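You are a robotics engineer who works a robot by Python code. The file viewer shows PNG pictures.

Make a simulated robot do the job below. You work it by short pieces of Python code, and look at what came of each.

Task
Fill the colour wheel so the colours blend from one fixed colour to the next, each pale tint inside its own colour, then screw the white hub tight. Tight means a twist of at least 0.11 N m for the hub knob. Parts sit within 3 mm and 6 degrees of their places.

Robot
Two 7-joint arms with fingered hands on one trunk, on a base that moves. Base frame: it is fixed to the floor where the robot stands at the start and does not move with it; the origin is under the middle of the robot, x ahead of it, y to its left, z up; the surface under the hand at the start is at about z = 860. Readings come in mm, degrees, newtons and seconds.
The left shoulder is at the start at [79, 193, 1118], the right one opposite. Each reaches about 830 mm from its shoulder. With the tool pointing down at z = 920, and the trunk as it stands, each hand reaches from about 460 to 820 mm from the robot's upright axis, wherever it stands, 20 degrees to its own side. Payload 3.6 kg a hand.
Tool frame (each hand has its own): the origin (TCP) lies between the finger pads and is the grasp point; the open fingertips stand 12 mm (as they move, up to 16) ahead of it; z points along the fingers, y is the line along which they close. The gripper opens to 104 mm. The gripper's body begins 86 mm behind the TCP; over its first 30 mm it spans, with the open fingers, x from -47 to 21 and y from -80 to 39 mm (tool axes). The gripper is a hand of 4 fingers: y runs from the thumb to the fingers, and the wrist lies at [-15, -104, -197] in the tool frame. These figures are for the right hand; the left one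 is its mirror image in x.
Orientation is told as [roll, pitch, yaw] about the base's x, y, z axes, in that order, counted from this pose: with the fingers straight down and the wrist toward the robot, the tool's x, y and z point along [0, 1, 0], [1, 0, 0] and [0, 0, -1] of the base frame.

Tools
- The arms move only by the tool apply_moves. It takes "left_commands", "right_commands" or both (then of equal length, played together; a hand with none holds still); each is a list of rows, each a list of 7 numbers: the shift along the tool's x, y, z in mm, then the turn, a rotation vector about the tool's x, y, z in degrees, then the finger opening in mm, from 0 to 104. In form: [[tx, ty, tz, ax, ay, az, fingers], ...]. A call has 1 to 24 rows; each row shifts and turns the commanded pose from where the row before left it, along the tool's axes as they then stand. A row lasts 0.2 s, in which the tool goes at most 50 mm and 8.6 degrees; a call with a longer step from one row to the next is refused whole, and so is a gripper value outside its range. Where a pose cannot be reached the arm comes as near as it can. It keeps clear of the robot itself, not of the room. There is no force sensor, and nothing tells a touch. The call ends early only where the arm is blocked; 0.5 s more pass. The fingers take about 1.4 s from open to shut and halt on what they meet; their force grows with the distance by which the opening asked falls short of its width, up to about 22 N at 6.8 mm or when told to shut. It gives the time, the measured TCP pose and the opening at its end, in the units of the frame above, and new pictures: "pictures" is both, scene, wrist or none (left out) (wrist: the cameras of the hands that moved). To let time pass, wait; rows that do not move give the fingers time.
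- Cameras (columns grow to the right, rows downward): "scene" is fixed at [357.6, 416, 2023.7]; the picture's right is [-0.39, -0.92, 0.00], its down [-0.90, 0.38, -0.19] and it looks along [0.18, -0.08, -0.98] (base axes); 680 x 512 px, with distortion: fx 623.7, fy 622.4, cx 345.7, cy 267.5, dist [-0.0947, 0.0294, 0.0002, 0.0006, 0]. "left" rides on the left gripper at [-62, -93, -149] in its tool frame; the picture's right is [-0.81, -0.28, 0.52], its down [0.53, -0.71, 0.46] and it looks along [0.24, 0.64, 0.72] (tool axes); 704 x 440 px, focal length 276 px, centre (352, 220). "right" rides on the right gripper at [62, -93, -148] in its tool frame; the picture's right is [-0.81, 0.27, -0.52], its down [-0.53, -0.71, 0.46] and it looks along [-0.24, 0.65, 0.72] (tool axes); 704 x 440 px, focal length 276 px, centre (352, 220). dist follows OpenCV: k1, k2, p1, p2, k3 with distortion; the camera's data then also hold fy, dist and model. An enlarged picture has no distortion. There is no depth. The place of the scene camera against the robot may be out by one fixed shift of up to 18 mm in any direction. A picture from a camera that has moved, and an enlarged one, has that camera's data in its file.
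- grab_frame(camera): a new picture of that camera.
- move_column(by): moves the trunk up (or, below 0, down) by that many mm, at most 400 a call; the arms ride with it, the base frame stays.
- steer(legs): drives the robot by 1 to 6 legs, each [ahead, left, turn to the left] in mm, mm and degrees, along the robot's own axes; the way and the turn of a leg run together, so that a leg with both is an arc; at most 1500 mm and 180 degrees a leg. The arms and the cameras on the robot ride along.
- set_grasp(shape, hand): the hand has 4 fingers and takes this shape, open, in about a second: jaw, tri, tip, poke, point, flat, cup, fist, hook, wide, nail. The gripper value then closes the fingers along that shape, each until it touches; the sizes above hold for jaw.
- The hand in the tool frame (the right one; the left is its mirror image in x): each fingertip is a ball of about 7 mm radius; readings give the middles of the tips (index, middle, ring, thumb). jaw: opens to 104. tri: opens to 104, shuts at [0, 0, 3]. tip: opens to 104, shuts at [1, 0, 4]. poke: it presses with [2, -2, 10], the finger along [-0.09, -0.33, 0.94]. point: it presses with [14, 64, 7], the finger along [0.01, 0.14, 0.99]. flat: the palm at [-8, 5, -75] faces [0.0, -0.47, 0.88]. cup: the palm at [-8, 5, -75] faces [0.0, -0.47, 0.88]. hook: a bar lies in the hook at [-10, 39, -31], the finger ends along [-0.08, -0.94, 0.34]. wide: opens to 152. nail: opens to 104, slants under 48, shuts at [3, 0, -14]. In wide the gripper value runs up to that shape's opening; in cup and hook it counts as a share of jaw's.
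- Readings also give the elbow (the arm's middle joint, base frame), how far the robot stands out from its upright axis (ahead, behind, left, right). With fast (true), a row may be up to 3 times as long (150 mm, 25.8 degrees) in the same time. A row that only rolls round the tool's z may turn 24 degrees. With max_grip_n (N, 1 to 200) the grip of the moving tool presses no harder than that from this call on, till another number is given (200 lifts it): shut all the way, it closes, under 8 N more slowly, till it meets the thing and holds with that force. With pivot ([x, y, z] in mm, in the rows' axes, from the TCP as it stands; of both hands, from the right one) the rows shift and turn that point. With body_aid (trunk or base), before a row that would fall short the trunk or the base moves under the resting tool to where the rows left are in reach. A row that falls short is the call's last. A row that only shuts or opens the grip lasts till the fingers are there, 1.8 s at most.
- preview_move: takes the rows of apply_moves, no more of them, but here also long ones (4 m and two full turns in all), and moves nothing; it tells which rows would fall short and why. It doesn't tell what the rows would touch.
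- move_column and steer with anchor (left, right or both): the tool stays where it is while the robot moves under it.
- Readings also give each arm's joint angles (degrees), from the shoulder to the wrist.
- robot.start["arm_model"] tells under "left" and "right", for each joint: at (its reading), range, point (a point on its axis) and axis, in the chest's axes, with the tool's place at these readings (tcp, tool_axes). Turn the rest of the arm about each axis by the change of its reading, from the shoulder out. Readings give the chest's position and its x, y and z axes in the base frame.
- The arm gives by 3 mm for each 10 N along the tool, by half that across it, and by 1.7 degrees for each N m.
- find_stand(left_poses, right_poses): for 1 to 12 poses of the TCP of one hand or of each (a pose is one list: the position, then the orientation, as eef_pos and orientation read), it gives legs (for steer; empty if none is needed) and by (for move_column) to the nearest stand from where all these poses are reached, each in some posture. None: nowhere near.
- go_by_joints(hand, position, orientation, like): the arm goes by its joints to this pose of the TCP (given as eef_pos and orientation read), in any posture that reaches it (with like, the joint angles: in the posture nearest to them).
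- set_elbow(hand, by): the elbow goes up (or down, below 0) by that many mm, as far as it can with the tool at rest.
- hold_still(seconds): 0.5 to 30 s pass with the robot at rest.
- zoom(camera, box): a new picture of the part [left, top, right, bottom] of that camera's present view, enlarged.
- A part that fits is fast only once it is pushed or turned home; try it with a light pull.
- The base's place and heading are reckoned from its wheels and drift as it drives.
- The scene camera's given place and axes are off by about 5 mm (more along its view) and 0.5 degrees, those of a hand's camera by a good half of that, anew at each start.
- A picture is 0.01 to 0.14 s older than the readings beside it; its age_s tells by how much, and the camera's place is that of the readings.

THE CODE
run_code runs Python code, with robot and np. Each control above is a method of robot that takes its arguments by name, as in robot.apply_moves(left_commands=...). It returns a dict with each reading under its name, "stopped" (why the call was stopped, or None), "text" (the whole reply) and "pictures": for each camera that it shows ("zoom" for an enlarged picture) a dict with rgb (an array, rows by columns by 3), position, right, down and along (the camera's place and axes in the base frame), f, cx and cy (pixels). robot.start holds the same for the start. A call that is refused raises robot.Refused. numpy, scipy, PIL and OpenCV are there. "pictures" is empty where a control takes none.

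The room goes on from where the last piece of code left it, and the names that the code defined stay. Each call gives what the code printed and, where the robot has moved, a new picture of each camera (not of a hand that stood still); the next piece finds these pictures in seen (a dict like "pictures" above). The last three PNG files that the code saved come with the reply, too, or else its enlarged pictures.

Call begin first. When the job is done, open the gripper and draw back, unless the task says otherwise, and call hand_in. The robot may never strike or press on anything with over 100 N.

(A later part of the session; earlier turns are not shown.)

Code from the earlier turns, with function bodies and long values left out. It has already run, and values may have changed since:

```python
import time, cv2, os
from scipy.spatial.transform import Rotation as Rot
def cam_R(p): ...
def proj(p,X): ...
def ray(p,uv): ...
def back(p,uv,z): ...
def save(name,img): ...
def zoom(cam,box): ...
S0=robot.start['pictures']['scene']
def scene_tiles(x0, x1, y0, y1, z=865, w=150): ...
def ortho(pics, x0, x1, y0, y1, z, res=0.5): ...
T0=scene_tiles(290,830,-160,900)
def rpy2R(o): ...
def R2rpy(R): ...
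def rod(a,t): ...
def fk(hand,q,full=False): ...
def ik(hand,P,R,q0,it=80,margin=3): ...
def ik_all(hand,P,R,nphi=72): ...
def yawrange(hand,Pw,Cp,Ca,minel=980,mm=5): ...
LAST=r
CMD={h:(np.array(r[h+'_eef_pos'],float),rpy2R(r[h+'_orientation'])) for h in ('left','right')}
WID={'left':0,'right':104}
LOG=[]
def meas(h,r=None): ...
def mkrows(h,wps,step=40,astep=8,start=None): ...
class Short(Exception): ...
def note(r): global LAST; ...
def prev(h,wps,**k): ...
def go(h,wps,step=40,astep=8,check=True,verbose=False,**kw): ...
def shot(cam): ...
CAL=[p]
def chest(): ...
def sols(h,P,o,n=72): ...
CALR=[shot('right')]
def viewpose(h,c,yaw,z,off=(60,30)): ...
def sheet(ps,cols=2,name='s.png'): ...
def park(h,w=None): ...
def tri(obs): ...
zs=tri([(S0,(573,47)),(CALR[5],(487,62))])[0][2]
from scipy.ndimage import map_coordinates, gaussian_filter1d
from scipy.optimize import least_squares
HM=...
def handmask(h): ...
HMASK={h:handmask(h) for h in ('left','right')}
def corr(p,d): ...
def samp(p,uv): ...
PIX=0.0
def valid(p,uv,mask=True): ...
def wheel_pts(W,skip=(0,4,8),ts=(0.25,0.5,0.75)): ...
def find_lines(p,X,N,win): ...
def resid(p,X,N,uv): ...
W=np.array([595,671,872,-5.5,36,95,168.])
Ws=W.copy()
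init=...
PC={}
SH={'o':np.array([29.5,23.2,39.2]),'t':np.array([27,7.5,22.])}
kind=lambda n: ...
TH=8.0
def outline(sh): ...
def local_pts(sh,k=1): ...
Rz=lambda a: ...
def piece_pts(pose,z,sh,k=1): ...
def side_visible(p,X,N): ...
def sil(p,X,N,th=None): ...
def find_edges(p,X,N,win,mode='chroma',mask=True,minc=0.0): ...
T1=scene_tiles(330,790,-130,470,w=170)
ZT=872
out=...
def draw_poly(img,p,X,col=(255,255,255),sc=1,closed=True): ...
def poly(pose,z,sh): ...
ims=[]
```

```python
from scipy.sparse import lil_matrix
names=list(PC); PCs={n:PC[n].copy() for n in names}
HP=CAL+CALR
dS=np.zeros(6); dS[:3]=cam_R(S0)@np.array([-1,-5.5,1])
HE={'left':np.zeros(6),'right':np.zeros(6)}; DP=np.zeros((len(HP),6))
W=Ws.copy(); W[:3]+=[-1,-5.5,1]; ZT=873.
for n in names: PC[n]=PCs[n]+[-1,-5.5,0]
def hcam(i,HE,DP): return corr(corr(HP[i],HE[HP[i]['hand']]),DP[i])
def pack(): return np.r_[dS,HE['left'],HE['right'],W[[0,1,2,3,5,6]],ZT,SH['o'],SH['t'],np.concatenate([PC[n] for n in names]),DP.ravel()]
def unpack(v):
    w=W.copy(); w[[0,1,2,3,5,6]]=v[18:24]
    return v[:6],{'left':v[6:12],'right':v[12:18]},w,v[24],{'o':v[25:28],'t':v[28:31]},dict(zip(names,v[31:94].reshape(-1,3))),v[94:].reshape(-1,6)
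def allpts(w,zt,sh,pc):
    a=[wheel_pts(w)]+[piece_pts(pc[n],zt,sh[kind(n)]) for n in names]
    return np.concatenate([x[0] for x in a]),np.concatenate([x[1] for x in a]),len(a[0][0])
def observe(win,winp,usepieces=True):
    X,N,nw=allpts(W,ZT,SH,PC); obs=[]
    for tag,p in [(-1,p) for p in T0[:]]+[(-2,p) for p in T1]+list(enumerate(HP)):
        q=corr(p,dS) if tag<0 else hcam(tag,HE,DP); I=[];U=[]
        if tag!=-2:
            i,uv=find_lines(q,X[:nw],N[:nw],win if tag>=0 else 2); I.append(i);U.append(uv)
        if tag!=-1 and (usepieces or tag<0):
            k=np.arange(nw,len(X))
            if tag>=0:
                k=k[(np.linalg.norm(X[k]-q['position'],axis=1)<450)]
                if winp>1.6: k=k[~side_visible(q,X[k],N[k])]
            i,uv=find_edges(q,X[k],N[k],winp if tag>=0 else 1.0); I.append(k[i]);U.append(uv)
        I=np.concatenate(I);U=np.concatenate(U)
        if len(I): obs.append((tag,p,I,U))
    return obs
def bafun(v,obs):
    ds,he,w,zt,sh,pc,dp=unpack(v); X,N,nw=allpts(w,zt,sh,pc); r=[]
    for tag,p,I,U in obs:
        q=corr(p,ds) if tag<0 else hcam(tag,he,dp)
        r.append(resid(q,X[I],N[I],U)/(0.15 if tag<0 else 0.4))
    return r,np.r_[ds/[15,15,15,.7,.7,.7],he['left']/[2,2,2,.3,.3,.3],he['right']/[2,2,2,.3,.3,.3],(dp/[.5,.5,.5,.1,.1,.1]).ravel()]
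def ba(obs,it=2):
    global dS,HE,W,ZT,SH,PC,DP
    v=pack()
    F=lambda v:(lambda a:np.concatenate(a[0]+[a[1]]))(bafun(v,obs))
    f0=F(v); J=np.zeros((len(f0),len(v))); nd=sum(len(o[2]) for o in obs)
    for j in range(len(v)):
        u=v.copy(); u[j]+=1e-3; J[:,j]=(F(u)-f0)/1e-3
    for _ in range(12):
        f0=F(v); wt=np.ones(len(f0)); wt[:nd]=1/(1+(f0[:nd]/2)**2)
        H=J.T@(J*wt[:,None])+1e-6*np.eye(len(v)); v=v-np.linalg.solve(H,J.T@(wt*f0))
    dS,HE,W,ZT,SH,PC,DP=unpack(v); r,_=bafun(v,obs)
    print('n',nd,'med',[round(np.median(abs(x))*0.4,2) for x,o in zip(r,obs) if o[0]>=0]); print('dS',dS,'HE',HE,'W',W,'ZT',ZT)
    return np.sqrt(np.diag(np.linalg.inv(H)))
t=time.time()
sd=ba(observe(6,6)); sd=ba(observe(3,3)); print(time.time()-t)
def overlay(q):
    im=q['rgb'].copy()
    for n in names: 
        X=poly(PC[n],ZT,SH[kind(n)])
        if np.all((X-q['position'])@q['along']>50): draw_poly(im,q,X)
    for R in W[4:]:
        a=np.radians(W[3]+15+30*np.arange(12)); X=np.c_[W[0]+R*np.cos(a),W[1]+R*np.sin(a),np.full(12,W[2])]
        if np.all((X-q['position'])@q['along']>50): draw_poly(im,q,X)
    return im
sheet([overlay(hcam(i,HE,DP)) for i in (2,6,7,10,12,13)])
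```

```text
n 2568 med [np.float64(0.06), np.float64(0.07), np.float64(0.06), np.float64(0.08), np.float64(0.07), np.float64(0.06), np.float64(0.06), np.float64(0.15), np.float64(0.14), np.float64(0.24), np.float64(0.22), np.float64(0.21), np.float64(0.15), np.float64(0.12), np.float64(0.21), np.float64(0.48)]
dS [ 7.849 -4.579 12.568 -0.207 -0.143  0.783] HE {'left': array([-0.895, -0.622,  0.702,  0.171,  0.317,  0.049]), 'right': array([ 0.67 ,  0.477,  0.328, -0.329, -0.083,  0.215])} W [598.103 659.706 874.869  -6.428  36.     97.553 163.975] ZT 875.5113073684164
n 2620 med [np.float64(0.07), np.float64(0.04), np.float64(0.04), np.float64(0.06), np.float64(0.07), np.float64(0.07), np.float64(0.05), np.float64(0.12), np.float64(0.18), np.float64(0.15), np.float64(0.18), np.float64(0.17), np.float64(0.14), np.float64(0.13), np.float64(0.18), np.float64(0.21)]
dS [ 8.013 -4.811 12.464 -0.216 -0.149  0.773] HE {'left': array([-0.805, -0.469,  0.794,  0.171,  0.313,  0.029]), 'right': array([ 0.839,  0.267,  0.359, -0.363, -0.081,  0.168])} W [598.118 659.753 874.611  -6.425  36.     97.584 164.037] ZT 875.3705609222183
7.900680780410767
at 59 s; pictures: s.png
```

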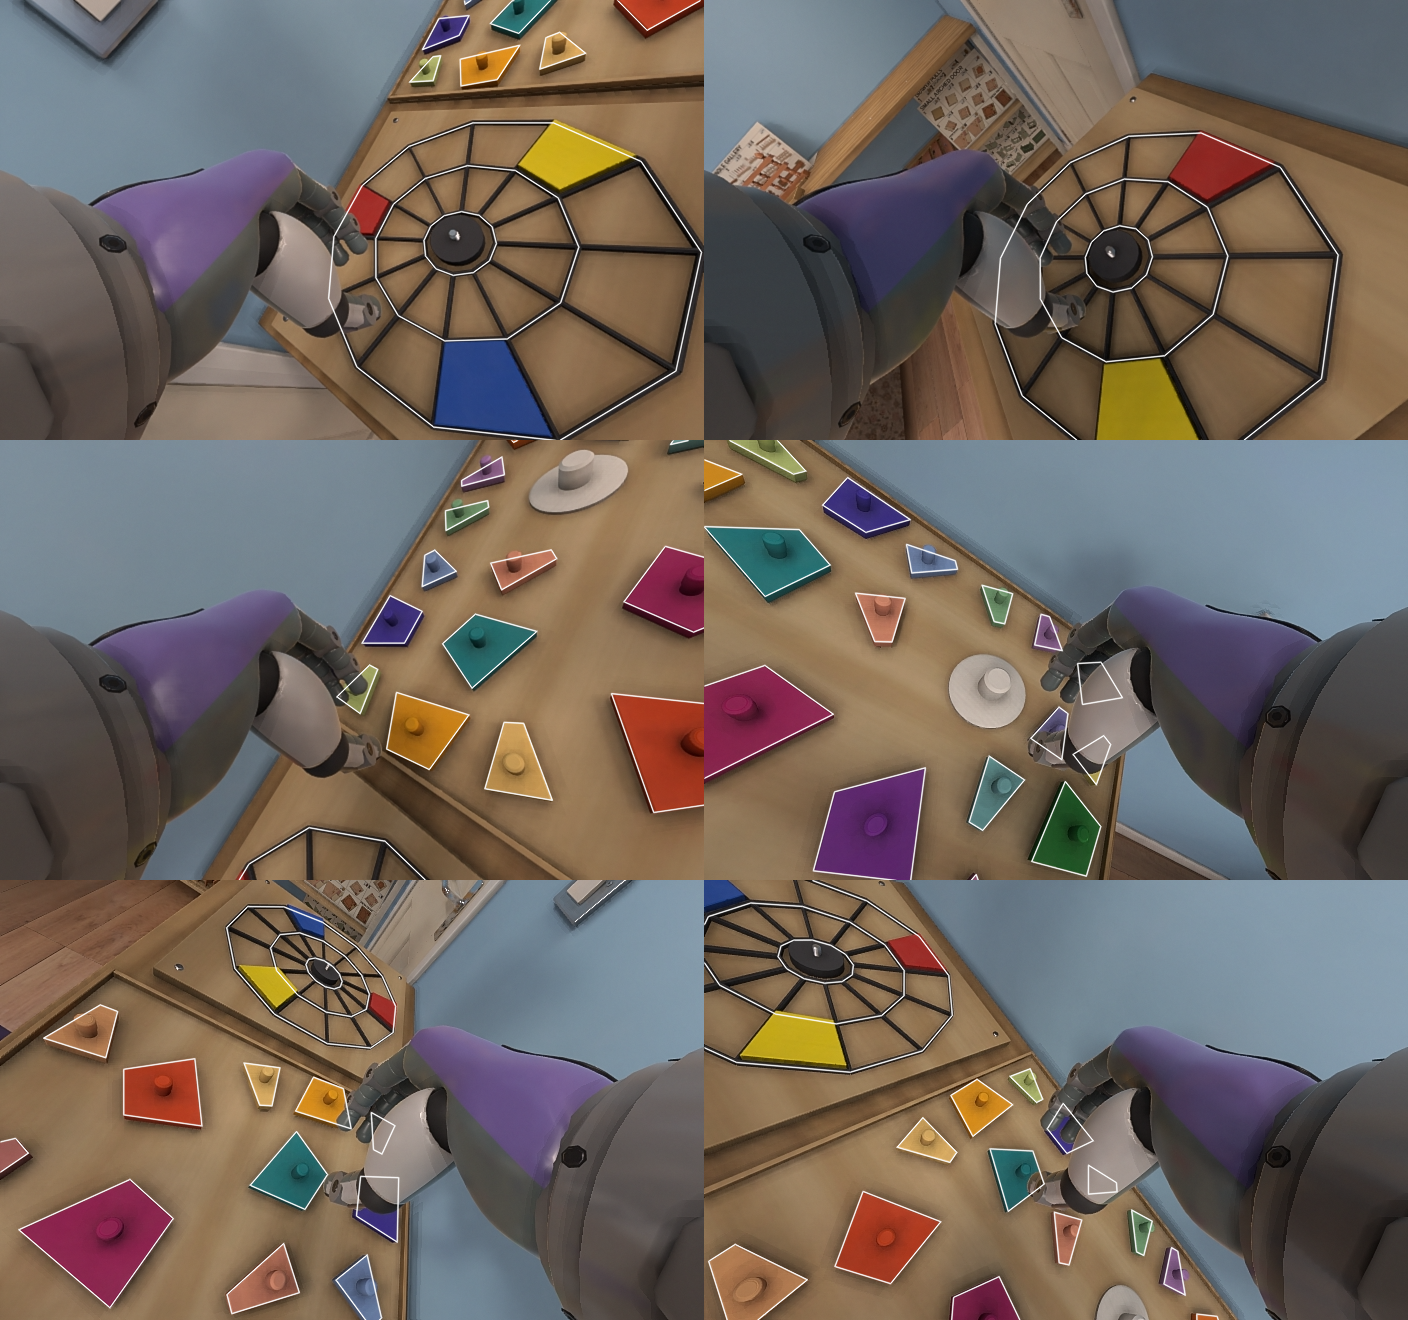

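```python
pf=shot('left'); pz=zoom('left',[400,60,640,210])
for PIX in (0,0.5):
    g=np.stack(np.meshgrid(np.arange(100,600.),np.arange(60,380.)),-1)+PIX
    Xw=back(pz,g,875); A=samp(pz,g)[...,0]; B=samp(pf,proj(pf,Xw))[...,0]
    print(PIX,cv2.phaseCorrelate(cv2.GaussianBlur(A,(0,0),1.5).astype(float),B.astype(float),cv2.createHanningWindow((500,320),cv2.CV_64F)), pz['f']/pf['f'])
PIX=0.5
sd=ba(observe(2,1.5)); sd=ba(observe(2,1.2))
print(sd[:31]); print(DP.round(2)); print(SH)
for n in names: print(n,PC[n])
```

```text
0 ((-0.6347851694085591, -1.1185677730486248), 0.9175064695063151) 2.933260790714545
0.5 ((0.140555274349083, -0.09568083566585983), 0.9921950081883002) 2.933260790714545
n 3417 med [np.float64(0.06), np.float64(0.07), np.float64(0.06), np.float64(0.07), np.float64(0.07), np.float64(0.07), np.float64(0.04), np.float64(0.15), np.float64(0.16), np.float64(0.21), np.float64(0.17), np.float64(0.16), np.float64(0.16), np.float64(0.14), np.float64(0.17), np.float64(0.18)]
dS [ 8.081 -4.883 12.585 -0.205 -0.161  0.761] HE {'left': array([-0.818, -0.66 ,  0.548,  0.226,  0.22 ,  0.021]), 'right': array([ 0.358,  0.028,  0.472, -0.309, -0.083,  0.154])} W [598.156 659.704 874.481  -6.41   36.     97.585 164.059] ZT 875.3416447503935
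n 3435 med [np.float64(0.06), np.float64(0.06), np.float64(0.05), np.float64(0.07), np.float64(0.07), np.float64(0.07), np.float64(0.05), np.float64(0.14), np.float64(0.15), np.float64(0.2), np.float64(0.17), np.float64(0.16), np.float64(0.13), np.float64(0.12), np.float64(0.15), np.float64(0.16)]
dS [ 8.252 -4.805 12.312 -0.198 -0.165  0.755] HE {'left': array([-0.684, -0.598,  0.397,  0.244,  0.191,  0.018]), 'right': array([ 0.415,  0.25 ,  0.418, -0.282, -0.08 ,  0.155])} W [598.13  659.685 874.479  -6.404  36.     97.619 164.099] ZT 875.3146938998997
[0.633 0.78  1.542 0.035 0.03  0.045 0.775 0.692 1.041 0.045 0.045 0.049 0.784 0.715 1.052 0.047 0.045 0.051 0.288 0.27  1.431 0.047 0.079 0.129 1.432 0.027
 0.029 0.039 0.025 0.021 0.027]
[[-0.47  0.41  0.23 -0.11 -0.    0.08]
 [ 0.54 -0.53 -0.03 -0.18 -0.   -0.04]
 [-0.21 -0.31 -0.11 -0.06 -0.09 -0.22]
 [ 0.51  0.35  1.06 -0.11  0.03 -0.06]
 [ 0.44  0.45 -0.18  0.1   0.16  0.26]
 [-0.06  0.05 -0.66  0.17  0.15  0.14]
 [-0.55 -0.07  0.09 -0.06 -0.05 -0.11]
 [-0.08 -0.66 -0.18  0.2  -0.11  0.05]
 [-0.18  0.27 -0.19  0.07 -0.05 -0.11]
 [-0.14 -0.06  0.15  0.12  0.14  0.1 ]
 [-1.28 -0.14 -0.25 -0.17 -0.   -0.02]
 [ 0.75 -0.06  0.05 -0.19  0.06  0.09]
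 [ 0.23  0.12  0.29 -0.05 -0.04 -0.05]
 [ 0.5  -0.02 -0.34  0.25 -0.08 -0.33]
 [-0.29 -0.4   0.38  0.02  0.    0.09]
 [ 0.25  0.57 -0.26 -0.01 -0.09  0.14]]
{'o': array([29.42 , 23.21 , 39.016]), 't': array([27.333,  7.077, 21.722])}
indigo [717.733 283.082  -4.457]
yorange [633.149 397.534 -89.282]
teal [608.591 293.678 152.833]
rorange [463.392 342.718  23.304]
magenta [ 476.691  221.391 -120.643]
violet [433.262 109.136 -71.38 ]
orange [ 654.956  -68.879 -147.62 ]
green [465.019 -63.309  74.726]
ygreen [363.765 -51.922 -90.441]
t_ygreen [720.512 374.375  79.861]
t_blue [699.782 190.175 124.336]
t_green [689.47   98.063  21.878]
t_violet [ 692.745   23.81  -159.953]
t_rorange [595.512 193.729  30.9  ]
t_yorange [551.199 388.327 107.29 ]
t_indigo [562.221 -20.511 168.181]
t_yellow [553.782 -82.265 148.595]
t_teal [475.786  28.776 -12.694]
t_orange [389.036 385.504 -89.769]
t_red [ 385.34   246.424 -126.674]
t_magenta [383.329  26.855 -45.92 ]
at 59 s; pictures: 133_zoom.png
```

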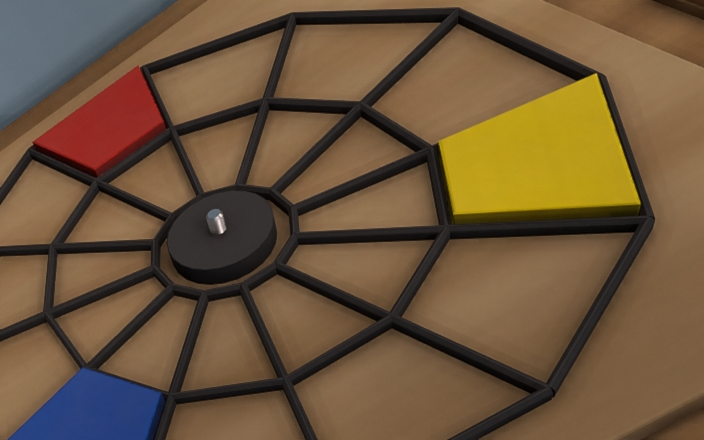

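```python
HC=[hcam(i,HE,DP) for i in range(len(HP))]; SC=[corr(p,dS) for p in T1]; SW=[corr(p,dS) for p in T0]
def circ(c,z,r,n=24):
    a=np.linspace(0,2*np.pi,n,endpoint=False); N=np.c_[np.cos(a),np.sin(a),np.zeros(n)]
    return N*r+[c[0],c[1],z],N
def fit(model,v0,pics,wins=(2,1.2,0.8),sel=None,prior=None,mask=True,verbose=True):
    v=np.array(v0,float)
    for win in wins:
        X,N=model(v); ob=[]
        for p in pics:
            k=np.arange(len(X)) if sel is None else np.where(sel(p,X,N))[0]
            if not len(k): continue
            i,uv=find_edges(p,X[k],N[k],win,mask=mask)
            if len(i): ob.append((p,k[i],uv))
        def f(u):
            X,N=model(u); r=[resid(p,X[i],N[i],uv) for p,i,uv in ob]
            if prior is not None: r.append((u-v0)*prior)
            return np.concatenate(r)
        s=least_squares(f,v,loss='cauchy',f_scale=0.3); v=s.x
    if verbose: print(v.round(2),len(s.fun),np.median(abs(s.fun)).round(2))
    return v
near=lambda p,X,N:(np.linalg.norm(X-p['position'],axis=1)<380)|('hand' not in p)
far=lambda p,X,N:near(p,X,N)&~side_visible(p,X,N)
for k,off in (('o',1.5),('t',5.5)):
    def model(v):
        a=[circ(PC[n][:2]+v[0]*np.array([np.cos(np.radians(PC[n][2])),np.sin(np.radians(PC[n][2]))]),v[1],v[2]) for n in names if kind(n)==k]
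        return np.concatenate([x[0] for x in a]),np.concatenate([x[1] for x in a])
    v=fit(model,[off,893,7],HC+SC,wins=(3,2,1.2,0.8),sel=far); globals()['KN'+k]=v
def model(v):
    a=[piece_pts(PC[n],v[0],SH[kind(n)]) for n in names]; return np.concatenate([x[0] for x in a]),np.concatenate([x[1] for x in a])
def steep(p,X,N):
    d=p['position']-X; return near(p,X,N)&((d*N).sum(1)/d[:,2]>0.5)
for z0 in (865,867): fit(model,[z0],HC,sel=steep)
def slot(k,ring,W_=None):
    w=W if W_ is None else W_
    a=w[3]-30*k; c15=np.cos(np.radians(15)); r=(w[5]+w[6])/2*c15 if ring=='o' else w[5]*c15-(w[6]-w[5])*c15/2+SH['o'][0]-SH['t'][0]
    return np.array([w[0]+r*np.cos(np.radians(a)),w[1]+r*np.sin(np.radians(a)),(a+180)%360-180])
def model(v):
    a=[piece_pts(slot(k,'o'),v[0],SH['o']) for k in (0,4,8)]; return np.concatenate([x[0] for x in a]),np.concatenate([x[1] for x in a])
print('fixed top'); fit(model,[881],HC,sel=far)
print('hub disc'); fit(lambda v:circ(v[:2],v[2],v[3],36),[576,66,870,43],HC+SC,wins=(4,2,1),sel=near)
print('hub knob'); fit(lambda v:circ(v[:2],v[2],v[3],36),[576,66,896,14],HC+SC,wins=(4,2,1),sel=far)
print('boss'); fit(lambda v:circ(v[:2],v[2],v[3],36),[W[0],W[1],882,26],HC+SW,wins=(3,2,1),sel=far)
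print('stud'); fit(lambda v:circ(v[:2],v[2],v[3],24),[W[0],W[1],894,3.2],HC+SW,wins=(2,1),sel=far)
```

```text
[  0.02 892.23   6.71] 502 0.23
[  8.11 892.94   6.74] 523 0.24
[865.44] 104 0.23
[865.44] 104 0.22
fixed top
[883.73] 136 0.19
hub disc
[577.54  66.39 867.68  43.99] 158 0.07
hub knob
[576.24  65.72 896.5   13.42] 84 0.16
boss
[598.04 659.6  884.22  26.12] 165 0.16
stud
[597.99 659.49 896.64   3.26] 97 0.1
at 59 s; pictures: none, as the robot has not moved
```

```python
print(LAST['left_joint angles'],LAST['left_elbow'],LAST['right_joint angles'],LAST['right_elbow'])
for P,y in (([400,860,1080],-6),([560,400,889],-20),([600,660,897],-6),([600,660,897],60),([700,300,889],-50)):
    print(P,y)
    Q,E,m=sols('left',P,[0,0,y],36)
    for q,e,mm in zip(Q,E,m):
        if q[5]<0: print('  ',q.round(0),e.round(0),mm.round(0))
```

```text
[-3.9, 69.7, 88.5, 120.9, 92.6, -105.9, 10.9] [128.1, 930.5, 1047.2] [18.1, 76.4, 67.8, 126.8, 92.5, -107.9, 25.5] [71.9, -67.9, 1067.1]
[400, 860, 1080] -6
   [  -2.   69.   87.  121.   92. -106.   11.] [ 130.  929. 1045.] 9.0
   [-26.  69. 104. 121.  96. -97.  11.] [  97.  931. 1073.] 18.0
   [-46.  66. 117. 121. 101. -88.   9.] [  69.  928. 1105.] 20.0
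   [-62.  61. 126. 121. 105. -80.   7.] [  45.  920. 1140.] 4.0
   [ 167.   -4.   85.  121. -100.  -90. -118.] [ 363.  610. 1339.] 3.0
   [ 159.   -2.   79.  121.  -96.  -99. -120.] [ 391.  613. 1307.] 11.0
   [ 150.   -0.   74.  121.  -91. -108. -120.] [ 415.  621. 1272.] 7.0
   [154. 111. -76. 121.  96. -97.  11.] [  97.  931. 1073.] 16.0
   [134. 114. -63. 121. 101. -88.   9.] [  69.  928. 1105.] 23.0
   [118. 119. -54. 121. 105. -80.   7.] [  45.  920. 1140.] 23.0
   [106. 124. -49. 121. 110. -71.   4.] [  27.  908. 1177.] 23.0
   [ 95. 130. -46. 121. 116. -63.   0.] [  15.  891. 1215.] 17.0
   [ 86. 136. -45. 121. 123. -55.  -5.] [  10.  871. 1253.] 11.0
   [ 79. 142. -45. 121. 132. -48. -12.] [  11.  848. 1289.] 5.0
[560, 400, 889] -20
   [  59.  -15.  -17.  116.  -10. -109.   -0.] [296. 517. 863.] 6.0
   [  62.   -8.  -22.  116.   -2. -110.    9.] [315. 553. 862.] 5.0
   [  65.   -0.  -27.  116.    6. -110.   18.] [335. 589. 869.] 5.0
   [  70.    7.  -33.  116.   14. -108.   28.] [355. 623. 883.] 7.0
   [  74.   13.  -40.  116.   22. -105.   36.] [373. 654. 904.] 10.0
   [  80.   19.  -48.  116.   28. -102.   44.] [390. 681. 930.] 13.0
   [ 87.  24. -56. 116.  34. -97.  52.] [405. 704. 962.] 18.0
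   [ 95.  28. -65. 116.  40. -92.  59.] [417. 721. 997.] 23.0
   [104.  31. -75. 116.  45. -86.  65.] [ 427.  732. 1036.] 28.0
   [114.  32. -86. 116.  49. -80.  72.] [ 433.  737. 1077.] 28.0
   [123.  32. -97. 116.  52. -73.  77.] [ 436.  736. 1118.] 28.0
   [ 133.   30. -108.  116.   55.  -66.   83.] [ 436.  728. 1159.] 28.0
   [ 141.   27. -118.  116.   57.  -59.   88.] [ 432.  714. 1198.] 28.0
   [ 149.   23. -127.  116.   59.  -51.   94.] [ 424.  695. 1234.] 20.0
   [ 155.   18. -135.  116.   60.  -44.  100.] [ 414.  671. 1266.] 12.0
   [ 161.   11. -142.  116.   59.  -36.  107.] [ 401.  642. 1293.] 5.0
[600, 660, 897] -6
   [  60.   17.    8.  118.   19. -110.    1.] [319. 700. 867.] 5.0
   [  59.   25.    3.  118.   26. -107.   10.] [313. 740. 878.] 8.0
   [  59.   33.   -3.  118.   33. -103.   17.] [307. 777. 896.] 12.0
   [ 60.  41.  -9. 118.  39. -97.  25.] [303. 811. 921.] 18.0
   [ 63.  49. -17. 118.  44. -91.  31.] [299. 840. 951.] 24.0
   [ 68.  57. -27. 118.  49. -85.  37.] [297. 864. 985.] 26.0
   [ 77.  64. -40. 118.  52. -78.  43.] [ 296.  881. 1024.] 26.0
   [ 94.  69. -61. 118.  56. -71.  49.] [ 297.  892. 1064.] 26.0
   [118.  72. -89. 118.  58. -64.  54.] [ 299.  896. 1106.] 26.0
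   [ 142.   70. -118.  118.   60.  -56.   59.] [ 302.  892. 1148.] 26.0
   [ 158.   64. -139.  118.   62.  -48.   64.] [ 306.  881. 1188.] 8.0
   [ 161.  -21.  142.  118.  -62.  -45. -108.] [ 378.  505. 1286.] 2.0
   [  76.  -21.   38.  118.  -22. -109.  -46.] [356. 506. 917.] 2.0
   [  71.  -14.   31.  118.  -14. -112.  -37.] [349. 540. 894.] 3.0
   [  67.   -7.   25.  118.   -6. -113.  -27.] [341. 577. 876.] 2.0
   [  64.    1.   19.  118.    2. -114.  -18.] [334. 617. 866.] 1.0
   [  62.    9.   13.  118.   11. -113.   -8.] [326. 658. 863.] 2.0
   [-62. 108.  91. 118.  58. -64.  54.] [ 299.  896. 1106.] 4.0
   [-38. 110.  62. 118.  60. -56.  59.] [ 302.  892. 1148.] 26.0
   [-22. 116.  41. 118.  62. -48.  64.] [ 306.  881. 1188.] 26.0
   [-12. 122.  27. 118.  62. -40.  70.] [ 311.  864. 1226.] 25.0
   [ -7. 130.  17. 118.  61. -33.  77.] [ 317.  840. 1260.] 17.0
   [ -4. 138.  10. 118.  58. -25.  87.] [ 324.  811. 1290.] 9.0
   [ -3. 146.   3. 118.  49. -18. 101.] [ 332.  777. 1313.] 1.0
[600, 660, 897] 60
   [ 118.   51.  -89.  109.   55. -109.  119.] [ 384.  824. 1101.] 6.0
   [ 130.   50. -105.  109.   62. -102.  124.] [ 386.  821. 1141.] 13.0
   [ 141.   47. -119.  109.   68.  -94.  127.] [ 387.  811. 1179.] 21.0
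   [ 150.   43. -132.  109.   73.  -86.  130.] [ 387.  794. 1215.] 15.0
   [ 157.   37. -142.  109.   78.  -78.  132.] [ 386.  772. 1248.] 5.0
   [  69.  -17.   12.  109.  -57. -108.   26.] [337. 520. 891.] 6.0
   [  67.   -9.    6.  109.  -49. -115.   31.] [341. 558. 880.] 0.0
   [ -62.  129.   91.  109.   55. -109.  119.] [ 384.  824. 1101.] 4.0
   [ -50.  130.   75.  109.   62. -102.  124.] [ 386.  821. 1141.] 13.0
   [-39. 133.  61. 109.  68. -94. 127.] [ 387.  811. 1179.] 14.0
   [-30. 137.  48. 109.  73. -86. 130.] [ 387.  794. 1215.] 10.0
   [-23. 143.  38. 109.  78. -78. 132.] [ 386.  772. 1248.] 4.0
[700, 300, 889] -50
   [ 89. -21.  -1.  58.   6. -84. -27.] [391. 484. 983.] 2.0
   [ 90. -17. -10.  58.  14. -83. -22.] [400. 503. 981.] 6.0
   [ 91. -12. -18.  58.  22. -82. -18.] [409. 522. 982.] 11.0
   [ 93.  -8. -27.  58.  30. -79. -13.] [417. 540. 988.] 15.0
   [ 95.  -4. -35.  58.  38. -76.  -9.] [426. 557. 996.] 19.0
   [ 98.  -0. -44.  58.  46. -73.  -5.] [ 434.  572. 1008.] 23.0
   [101.   3. -53.  58.  53. -69.  -2.] [ 441.  585. 1023.] 26.0
   [105.   5. -62.  58.  61. -65.   1.] [ 446.  596. 1040.] 28.0
   [110.   7. -72.  58.  68. -61.   4.] [ 451.  603. 1058.] 30.0
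   [114.   8. -81.  58.  76. -56.   6.] [ 454.  608. 1078.] 31.0
   [119.   9. -91.  58.  84. -51.   7.] [ 456.  609. 1099.] 32.0
   [ 124.    8. -100.   58.   93.  -46.    7.] [ 456.  607. 1120.] 31.0
   [ 128.    7. -110.   58.  102.  -41.    6.] [ 455.  602. 1140.] 30.0
   [ 132.    5. -119.   58.  112.  -36.    4.] [ 452.  594. 1159.] 28.0
   [ 136.    3. -128.   58.  125.  -32.   -1.] [ 448.  583. 1176.] 19.0
   [ 140.   -1. -137.   58.  139.  -28.   -7.] [ 443.  569. 1191.] 10.0
   [ 143.   -4. -146.   58.  156.  -25.  -17.] [ 436.  554. 1203.] 1.0
at 59 s; pictures: none, as the robot has not moved
```

```python
def goj(h,P,o,like):
    r=robot.go_by_joints(hand=h,position=[float(v) for v in P],orientation=[float(v) for v in o],like=[float(v) for v in like]); note(r)
    CMD[h]=(np.array(P,float),rpy2R(o)); print('goj',r['stopped'],r[h+'_eef_pos'],r[h+'_orientation'],r[h+'_joint angles'],r[h+'_elbow']); return r
goj('left',[580,640,1010],[0,0,-15],[90,58,-45,120,60,-80,45])
KOFF={'o':0.0,'t':8.1}
def knob(n,pose=None):
    p=PC[n] if pose is None else pose; a=np.radians(p[2]); return p[:2]+KOFF[kind(n)]*np.array([np.cos(a),np.sin(a)])
def settle(h,P,o,w,tol=0.6,it=2,**kw):
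    """re-aim so that the measured pose meets the wanted one"""
    P=np.array(P,float)
    for _ in range(it):
        e=meas(h)[0]-P
        if np.linalg.norm(e)<tol*1.7: break
        go(h,[(CMD[h][0]-0.8*e,o,w)],check=False,**kw)
    return meas(h)[0]-P
n='yorange'; yaw=-20
K=knob(n); ty=rpy2R([0,0,yaw])[:2,1]; G=K-1.0*ty
go('left',[([G[0],G[1],960],[0,0,yaw],28)],verbose=True)
go('left',[([G[0],G[1],912],[0,0,yaw],28,20)],verbose=True)
def hshot(h,box=None):
    p=shot(h) if box is None else zoom(h,box)
    p['tcp']=meas(h); p['hand']=h; return corr(p,HE[h])
ZB={'left':[250,175,490,325],'right':[214,175,454,325]}
q=hshot('left',ZB['left']); save('s.png',overlay(q))
```

```text
goj None [579.9, 639.7, 1009.4] [-0.1, 0.3, -15.0] [94.7, 63.2, -39.4, 118.8, 68.6, -89.4, 35.8] [320.1, 876.1, 1067.2]
left at [632.2 397.9 960. ] [  0.   0. -20.] err [-1.5 -1.2  1.1] [ 0.3 -0.  -0. ] w 28.2 q [103.3, 22.4, -58.0, 99.0, 46.0, -92.4, 46.8]
left at [632.2 397.9 912. ] [  0.   0. -20.] err [-0.4 -1.4  0.8] [ 0.2 -0.1  0.1] w 28.2 q [98.7, 23.9, -61.2, 99.5, 42.3, -87.0, 48.0]
at 65 s; pictures: scene, left, s.png
```

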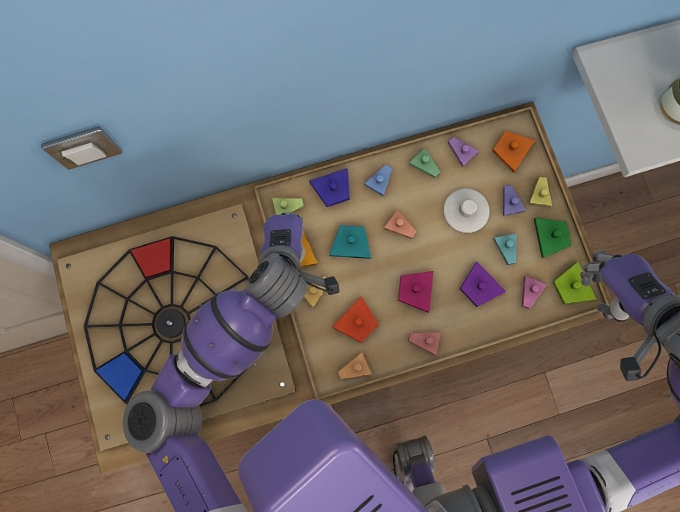

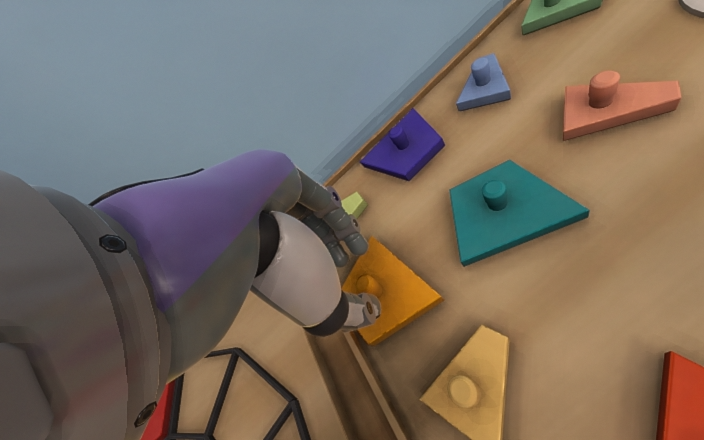

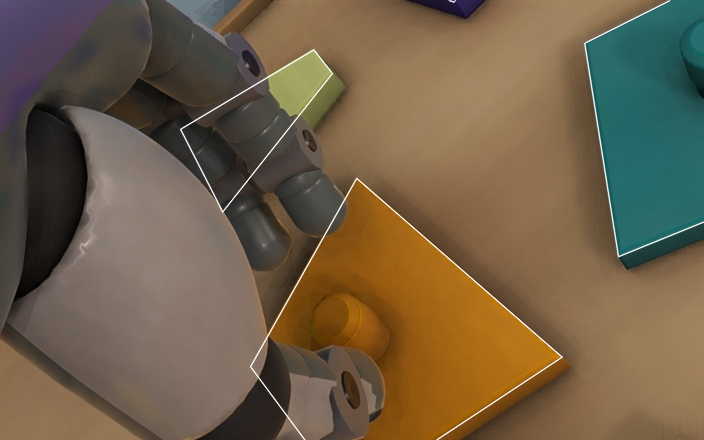

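```python
e=np.mean([l[3] for l in LOG[-2:]],0)
go('left',[(np.r_[G,889.5]-e,[0,0,yaw],28,8)],verbose=True)
def tips(h,q,im):
    P,R=q['tcp']
    for t in LAST[h+'_fingertips']:
        X=P+R@np.array(t); uv=proj(q,X); rr=7*q['f']/((X-q['position'])@q['along'])
        cv2.circle(im,(int(uv[0]),int(uv[1])),int(rr),(0,255,0),1,cv2.LINE_AA)
    return im
q=hshot('left',[290,215,450,335]); im=tips('left',q,overlay(q)); draw_poly(im,q,circ(K,893.3,7)[0],(0,255,255)); save('s.png',im); print(meas('left')[0],G,LAST['left_fingertips'])
```

```text
left at [633.2 399.2 888.6] [  0.   0. -20.] err [-0.7 -0.4  1.1] [ 0.1 -0.3  0.2] w 28.3 q [96.2, 24.5, -62.0, 99.2, 40.3, -84.6, 47.9]
[632.5 398.8 889.6] [632.209 397.876] [[-8.3, 21.8, 4.2], [9.0, 20.9, 4.3], [25.5, -6.8, -55.2], [-0.2, -21.8, 3.3]]
at 66 s; pictures: scene, left, s.png
```

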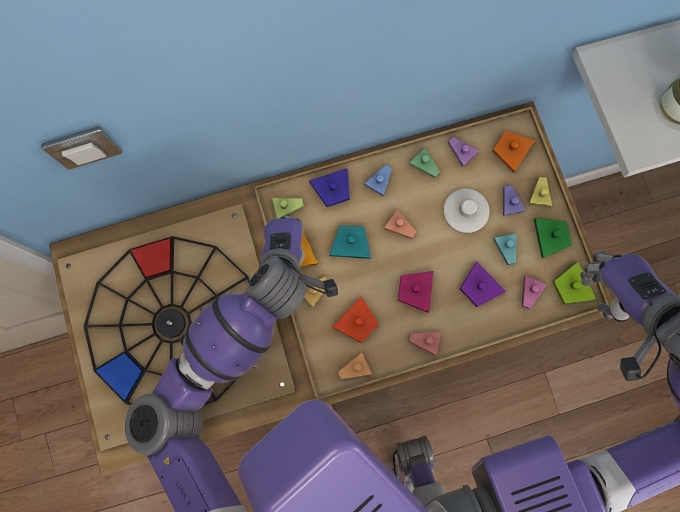

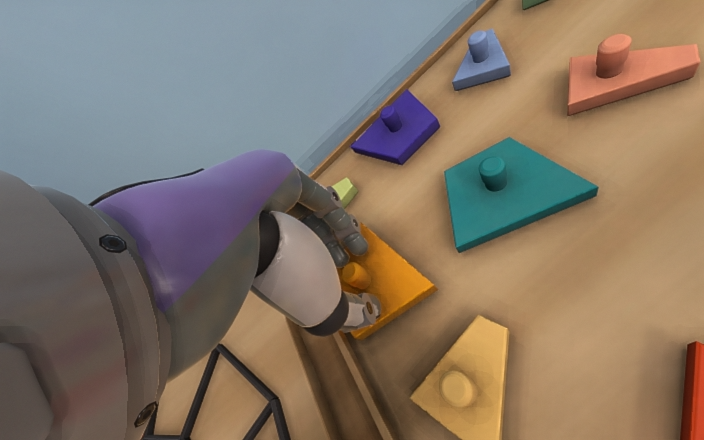

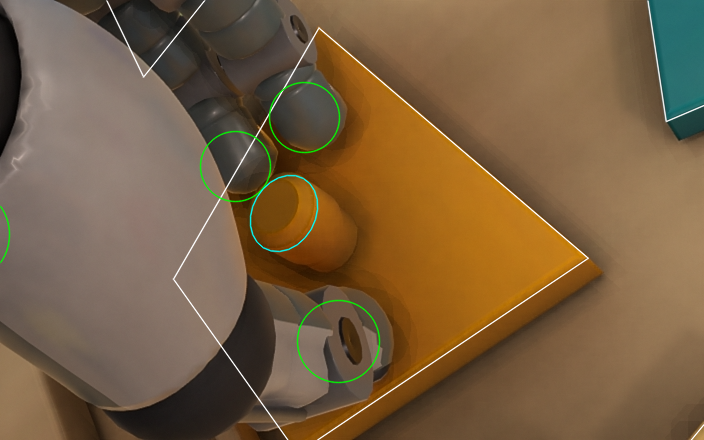

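```python
def grip(h,w,force=None,rows=1):
    kw={} if force is None else {'max_grip_n':force}
    r=robot.apply_moves(**{h+'_commands':[[0,0,0,0,0,0,w]]*rows},**kw); note(r); WID[h]=w; return r
r=grip('left',0,10); print(r['text'])
BX=[290,205,460,345]
q1=hshot('left',BX); im1=tips('left',q1,overlay(q1))
P=CMD['left'][0].copy()
go('left',[(P+[0,0,10],[0,0,yaw],0,5),(P+[0,0,35],[0,0,yaw],0,15)],verbose=True)
q2=hshot('left',BX); im2=q2['rgb'].copy(); draw_poly(im2,q2,poly(PC[n],ZT+35,SH['o'])); sheet([im1,im2]); print(LAST['left_fingertips'])
```

```text
clock: 67.5
left_eef_pos: [632.3, 398.3, 889.8]
left_orientation: [0.1, -0.2, -19.9]
left_width: 6.5
left_shape: tri
left_fingertips: [[-8.9, 9.5, 4.4], [8.9, 11.4, 3.8], [25.5, -6.8, -55.2], [0.0, -13.8, 2.4]]
left_joint angles: [96.2, 24.4, -62.0, 99.2, 40.3, -84.6, 47.9]
left_elbow: [425.4, 701.1, 1005.7]
right_eef_pos: [339.0, 10.5, 1099.0]
right_orientation: [0.0, -0.1, -6.1]
right_width: 30.1
right_shape: tri
right_fingertips: [[9.8, 22.2, 4.1], [-9.1, 21.8, 3.7], [-25.5, -7.0, -54.6], [-0.2, -23.5, 3.0]]
right_joint angles: [17.8, 76.1, 67.6, 127.0, 92.4, -107.9, 25.5]
right_elbow: [74.4, -67.3, 1068.0]
left joints allow a turn about the tool's z of: [120.0, -120.0]
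trunk travel left (down, up): [-350.0, 186.0]
robot x, y, heading: [44.9, 437.5, -6.1]
stands out: [642.0, 274.0, 370.0, 567.0]
chest position: [107.7, 433.2, 1127.9]
chest axes: [[0.847, -0.0875, -0.5244], [0.1028, 0.9947, 0.0], [0.5216, -0.0539, 0.8515]]
left at [633.2 399.2 923.6] [  0.   0. -20.] err [ 0.7 -0.4  1.5] [ 0.1 -0.3  0.2] w 6.0 q [99.3, 23.9, -59.8, 99.6, 43.1, -88.3, 47.2]
[[-9.2, 10.4, 4.4], [9.1, 8.7, 4.2], [25.6, -5.1, -65.9], [0.2, -10.7, 3.0]]
at 69 s; pictures: scene, left, s.png
```

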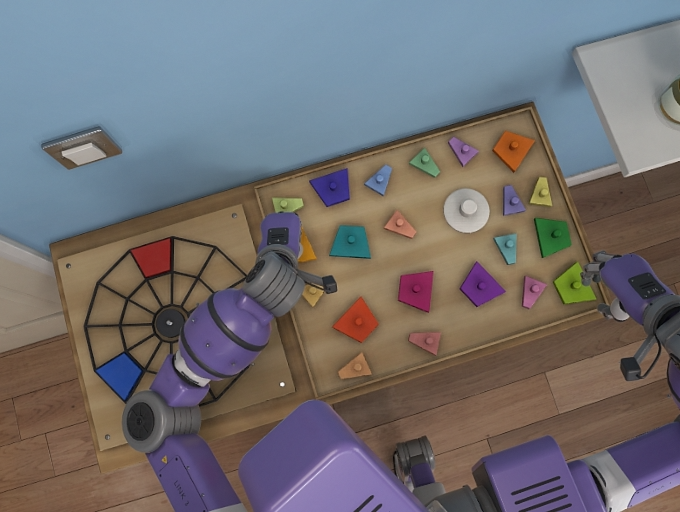

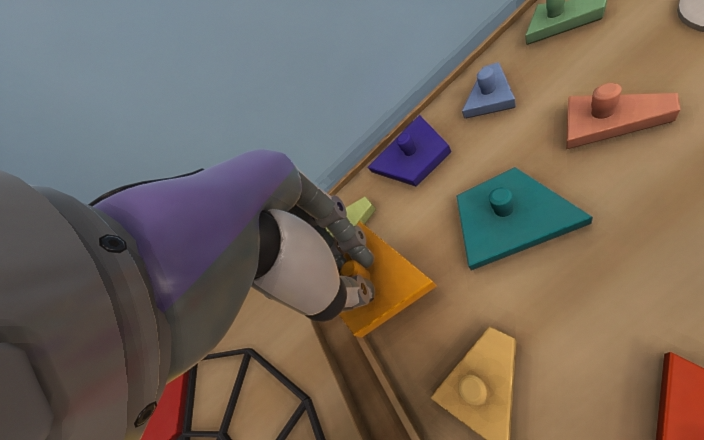

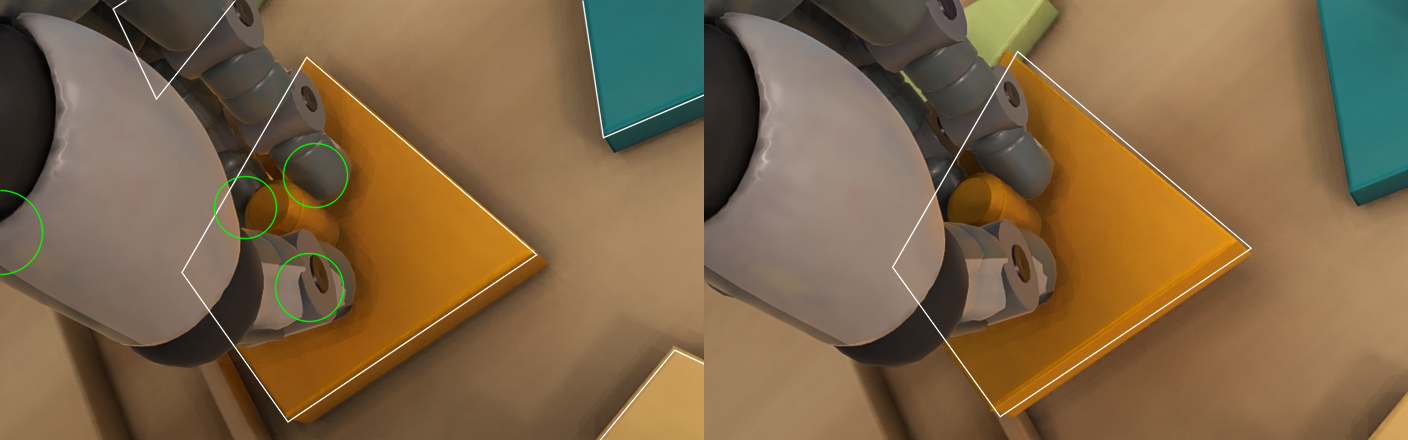

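```python
HMC=np.array([(0,160),(90,192),(200,158),(270,140),(305,165),(347,205),(362,228),(376,256),(376,275),(377,300),(365,309),(346,313),(330,325),(305,320),(258,295),(238,345),(178,405),(168,440),(0,440)])
def mk(h,pts):
    m=np.zeros((440,704),np.uint8); pts=pts.copy()
    if h=='right': pts[:,0]=704-pts[:,0]
    cv2.fillPoly(m,[pts.astype(np.int32)],1); return m.astype(bool)
HMASK['leftc']=mk('left',HMC); HMASK['rightc']=mk('right',HMC)
TH=10.0; KH=18.0
def resid2(p,X,T,uv):
    a=proj(p,X); b=proj(p,X+T); d=b-a; d/=np.linalg.norm(d,axis=1)[:,None]
    e=uv-a; return (e[:,0]*d[:,1]-e[:,1]*d[:,0])*((X-p['position'])@p['along'])/p['f']
def body(k):
    """edge points in the piece frame: origin on the knob axis in the top face, x outward, z up"""
    X,N=local_pts(SH[k],3); X=X-[KOFF[k],0,0]
    Xb=X-[0,0,TH-0.3]; 
    return np.r_[X,Xb],np.r_[N,N],np.r_[np.zeros(len(X)),np.ones(len(X))]
def pose6(v,P0,R0_,hp=10.5):
    """v: shift (base), rotation vector (base, deg) about the grasp point"""
    R=Rot.from_rotvec(np.radians(v[3:])).as_matrix()@R0_
    g=P0+R0_[:,2]*hp+v[:3]; return g-R[:,2]*hp,R
def fit6(k,P0,R0_,pics,sig=(1,1,0.7,3,3,4),wins=(3,2,1.2,0.8),verbose=False):
    Xl,Nl,lv=body(k); Tl=np.c_[-Nl[:,1],Nl[:,0],Nl[:,2]]; v=np.zeros(6)
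    for win in wins:
        P,R=pose6(v,P0,R0_); X=Xl@R.T+P; N=Nl@R.T; ob=[]
        for p in pics:
            d=p['position']-X; sv=(d*N).sum(1)/(d@R[:,2])
            kk=np.where((lv==0)|(sv>0.25))[0]
            # keep the window below half the visible side
            i,uv=find_edges(p,X[kk],N[kk],win); ob.append((p,kk[i],uv))
        def f(u):
            P,R=pose6(u,P0,R0_); X=Xl@R.T+P; T=Tl@R.T
            r=np.concatenate([resid2(p,X[i],T[i],uv) for p,i,uv in ob if len(i)]+[np.zeros(0)])
            return np.r_[np.sign(r)*np.sqrt(np.log1p((r/0.3)**2))*0.6,u/np.array(sig)]
        s=least_squares(f,v); v=s.x
    P,R=pose6(v,P0,R0_); X=Xl@R.T+P; T=Tl@R.T
    r=np.concatenate([resid2(p,X[i],T[i],uv) for p,i,uv in ob if len(i)]+[np.zeros(0)])
    sd=np.sqrt(np.diag(np.linalg.inv(s.jac.T@s.jac)))
    if verbose: print('v',v.round(2),'sd',sd.round(2),'n',[len(o[1]) for o in ob],'inl',int((abs(r)<0.4).sum()),'med',np.median(abs(r)).round(2))
    return P,R,dict(v=v,sd=sd,inl=int((abs(r)<0.4).sum()),n=len(r),ob=ob,cost=s.cost)
def draw6(q,k,P,R,im=None,ob=None,col=(255,255,255)):
    im=q['rgb'].copy() if im is None else im
    V=np.c_[outline(SH[k]),np.zeros(4)]-[KOFF[k],0,0]
    draw_poly(im,q,V@R.T+P,col); draw_poly(im,q,circ((0,0),KH-0.8,7.0)[0]@R.T+P,(0,255,255))
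    B=(V-[0,0,TH])@R.T+P
    for i in range(4):
        nn=np.cross(B[(i+1)%4]-B[i],R[:,2])
        if (q['position']-B[i])@nn>0: draw_poly(im,q,B[[i,(i+1)%4]],(0,255,0),closed=False)
    if ob is not None:
        for u in ob: cv2.circle(im,(int(u[0]),int(u[1])),1,(255,0,0),-1)
    return im
q1['hand']=q2['hand']='leftc'
ims=[]
for q,dz in ((q1,0),(q2,q2['tcp'][0][2]-q1['tcp'][0][2])):
    P0=np.r_[knob(n),ZT+dz]; P,R,info=fit6('o',P0,Rz(PC[n][2]),[q],verbose=True); ims.append(draw6(q,'o',P,R,ob=info['ob'][0][2]))
    Pt,Rt=q['tcp']; print('in tool',Rt.T@(P-Pt),'up in tool',Rt.T@R[:,2])
sheet(ims)
```

```text
v [ 0.5  -0.38  0.24 -0.25 -1.53 -0.12] sd [0.28 0.26 0.6  1.16 0.93 0.36] n [56] inl 56 med 0.03
in tool [-0.589  1.89  14.247] up in tool [-0.003 -0.023 -1.   ]
v [-1.37  0.84 -0.16  0.59  0.17  0.67] sd [0.27 0.29 0.59 1.23 2.64 0.38] n [39] inl 39 med 0.03
in tool [-1.076 -1.967 14.633] up in tool [-0.005  0.01  -1.   ]
at 69 s; pictures: s.png
```

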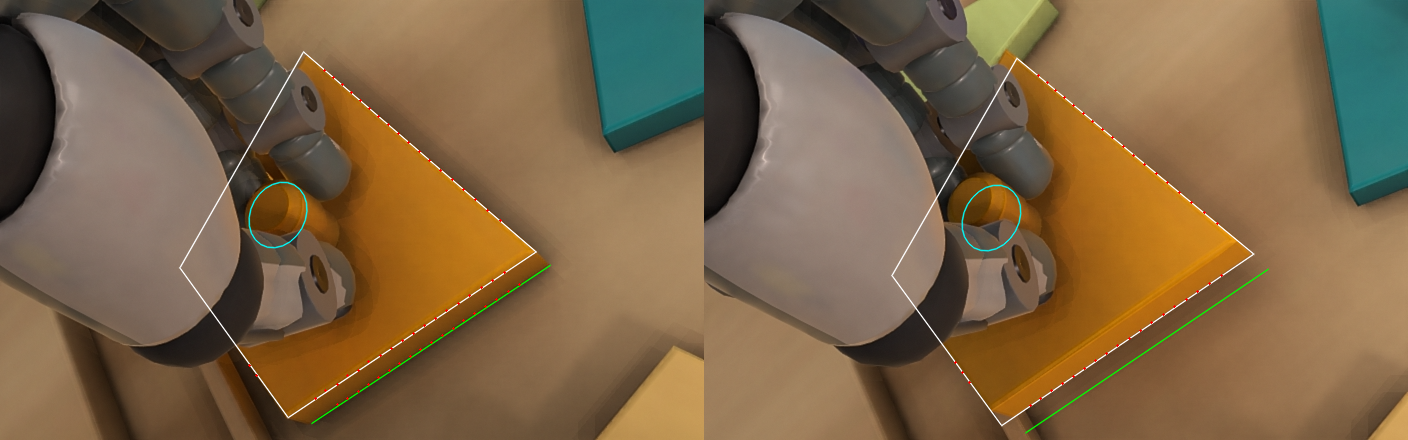

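```python
def body(k):
    X,N=local_pts(SH[k],3); X=X-[KOFF[k],0,0]
    Xb=X-[0,0,TH-0.3]; Xk,Nk=circ((0,0),KH-0.9,6.9,40)
    return np.r_[X,Xb,Xk],np.r_[N,N,Nk],np.r_[np.zeros(len(X)),np.ones(len(X)),2*np.ones(len(Xk))]
def fit6(k,P0,R0_,pics,sig=(1.5,1.5,0.7,3,3,4),wins=(1.5,1.2,0.8),v0=None,verbose=False):
    Xl,Nl,lv=body(k); Tl=np.c_[-Nl[:,1],Nl[:,0],Nl[:,2]]; v=np.zeros(6) if v0 is None else np.array(v0,float)
    for win in wins:
        P,R=pose6(v,P0,R0_); X=Xl@R.T+P; N=Nl@R.T; ob=[]
        for p in pics:
            d=p['position']-X; sv=(d*N).sum(1)/(d@R[:,2])
            kk=np.where((lv==0)|((lv==1)&(sv>0.2)))[0]
            i,uv=find_edges(p,X[kk],N[kk],win); ii=kk[i]
            if p.get('own',False):
                k2=np.where((lv==2)&(sv<-0.15))[0]; i2,uv2=find_edges(p,X[k2],N[k2],win,mask=False); ii=np.r_[ii,k2[i2]]; uv=np.r_[uv,uv2]
            ob.append((p,ii,uv))
        def f(u):
            P,R=pose6(u,P0,R0_); X=Xl@R.T+P; T=Tl@R.T
            r=np.concatenate([resid2(p,X[i],T[i],uv) for p,i,uv in ob if len(i)]+[np.zeros(0)])
            return np.r_[np.sign(r)*np.sqrt(np.log1p((r/0.3)**2))*0.6,u/np.array(sig)]
        s=least_squares(f,v,max_nfev=15); v=s.x
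    P,R=pose6(v,P0,R0_); X=Xl@R.T+P; T=Tl@R.T
    r=np.concatenate([resid2(p,X[i],T[i],uv) for p,i,uv in ob if len(i)]+[np.zeros(0)])
    sd=np.sqrt(np.diag(np.linalg.inv(s.jac.T@s.jac)))
    score=np.exp(-0.5*(r/0.3)**2).sum()-0.5*((v/np.array(sig))**2).sum()
    return P,R,dict(v=v,sd=sd,inl=int((abs(r)<0.4).sum()),n=len(r),ob=ob,score=score)
def fitms(k,P0,R0_,pics,starts=None,verbose=True,**kw):
    if starts is None: starts=[[x,y,0,0,0,0] for x in (-2,0,2) for y in (-2,0,2)]+[[0,0,0,0,0,a] for a in (-5,5)]
    res=sorted([fit6(k,P0,R0_,pics,v0=s,**kw) for s in starts],key=lambda r:-r[2]['score']); i=res[0][2]
    if verbose: print(' fit v',i['v'].round(1),'sd',i['sd'].round(1),'inl',i['inl'],'/',i['n'],'scores',[int(r[2]['score']) for r in res[:6]])
    return res[0]
q1['own']=q2['own']=True
ims=[]; t=time.time()
for q,dz in ((q1,0),(q2,q2['tcp'][0][2]-q1['tcp'][0][2])):
    P0=np.r_[knob(n),ZT+dz]; P,R,info=fitms('o',P0,Rz(PC[n][2]),[q]); ims.append(draw6(q,'o',P,R,ob=info['ob'][0][2]))
    Pt,Rt=q['tcp']; print('in tool',Rt.T@(P-Pt),'up in tool',Rt.T@R[:,2])
print(time.time()-t)
def szoom(P,w=113):
    c=proj(corr(S0,dS),np.array(P,float)); return corr(zoom('scene',[c[0]-w/2,c[1]-w*.376,c[0]+w/2,c[1]+w*.376]),dS)
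s=szoom(P); save('s2.png',draw6(s,'o',P,R))
sheet(ims)
```

```text
fit v [ 0.5 -0.5  0.4  0.3 -1.2 -0.1] sd [0.3 0.2 0.5 0.9 0.9 0.3] inl 66 / 70 scores [62, 60, 60, 58, 58, 58]
in tool [-0.631  1.84  14.054] up in tool [-0.009 -0.014 -1.   ]
 fit v [ 2.3  0.7  0.2  1.5 -1.7  0.9] sd [0.3 0.2 0.5 0.8 1.  0.3] inl 63 / 67 scores [58, 57, 56, 47, 40, 40]
in tool [ 0.338  1.814 14.287] up in tool [-0.031 -0.016 -0.999]
1.4523229598999023
at 69 s; pictures: s2.png, s.png
```

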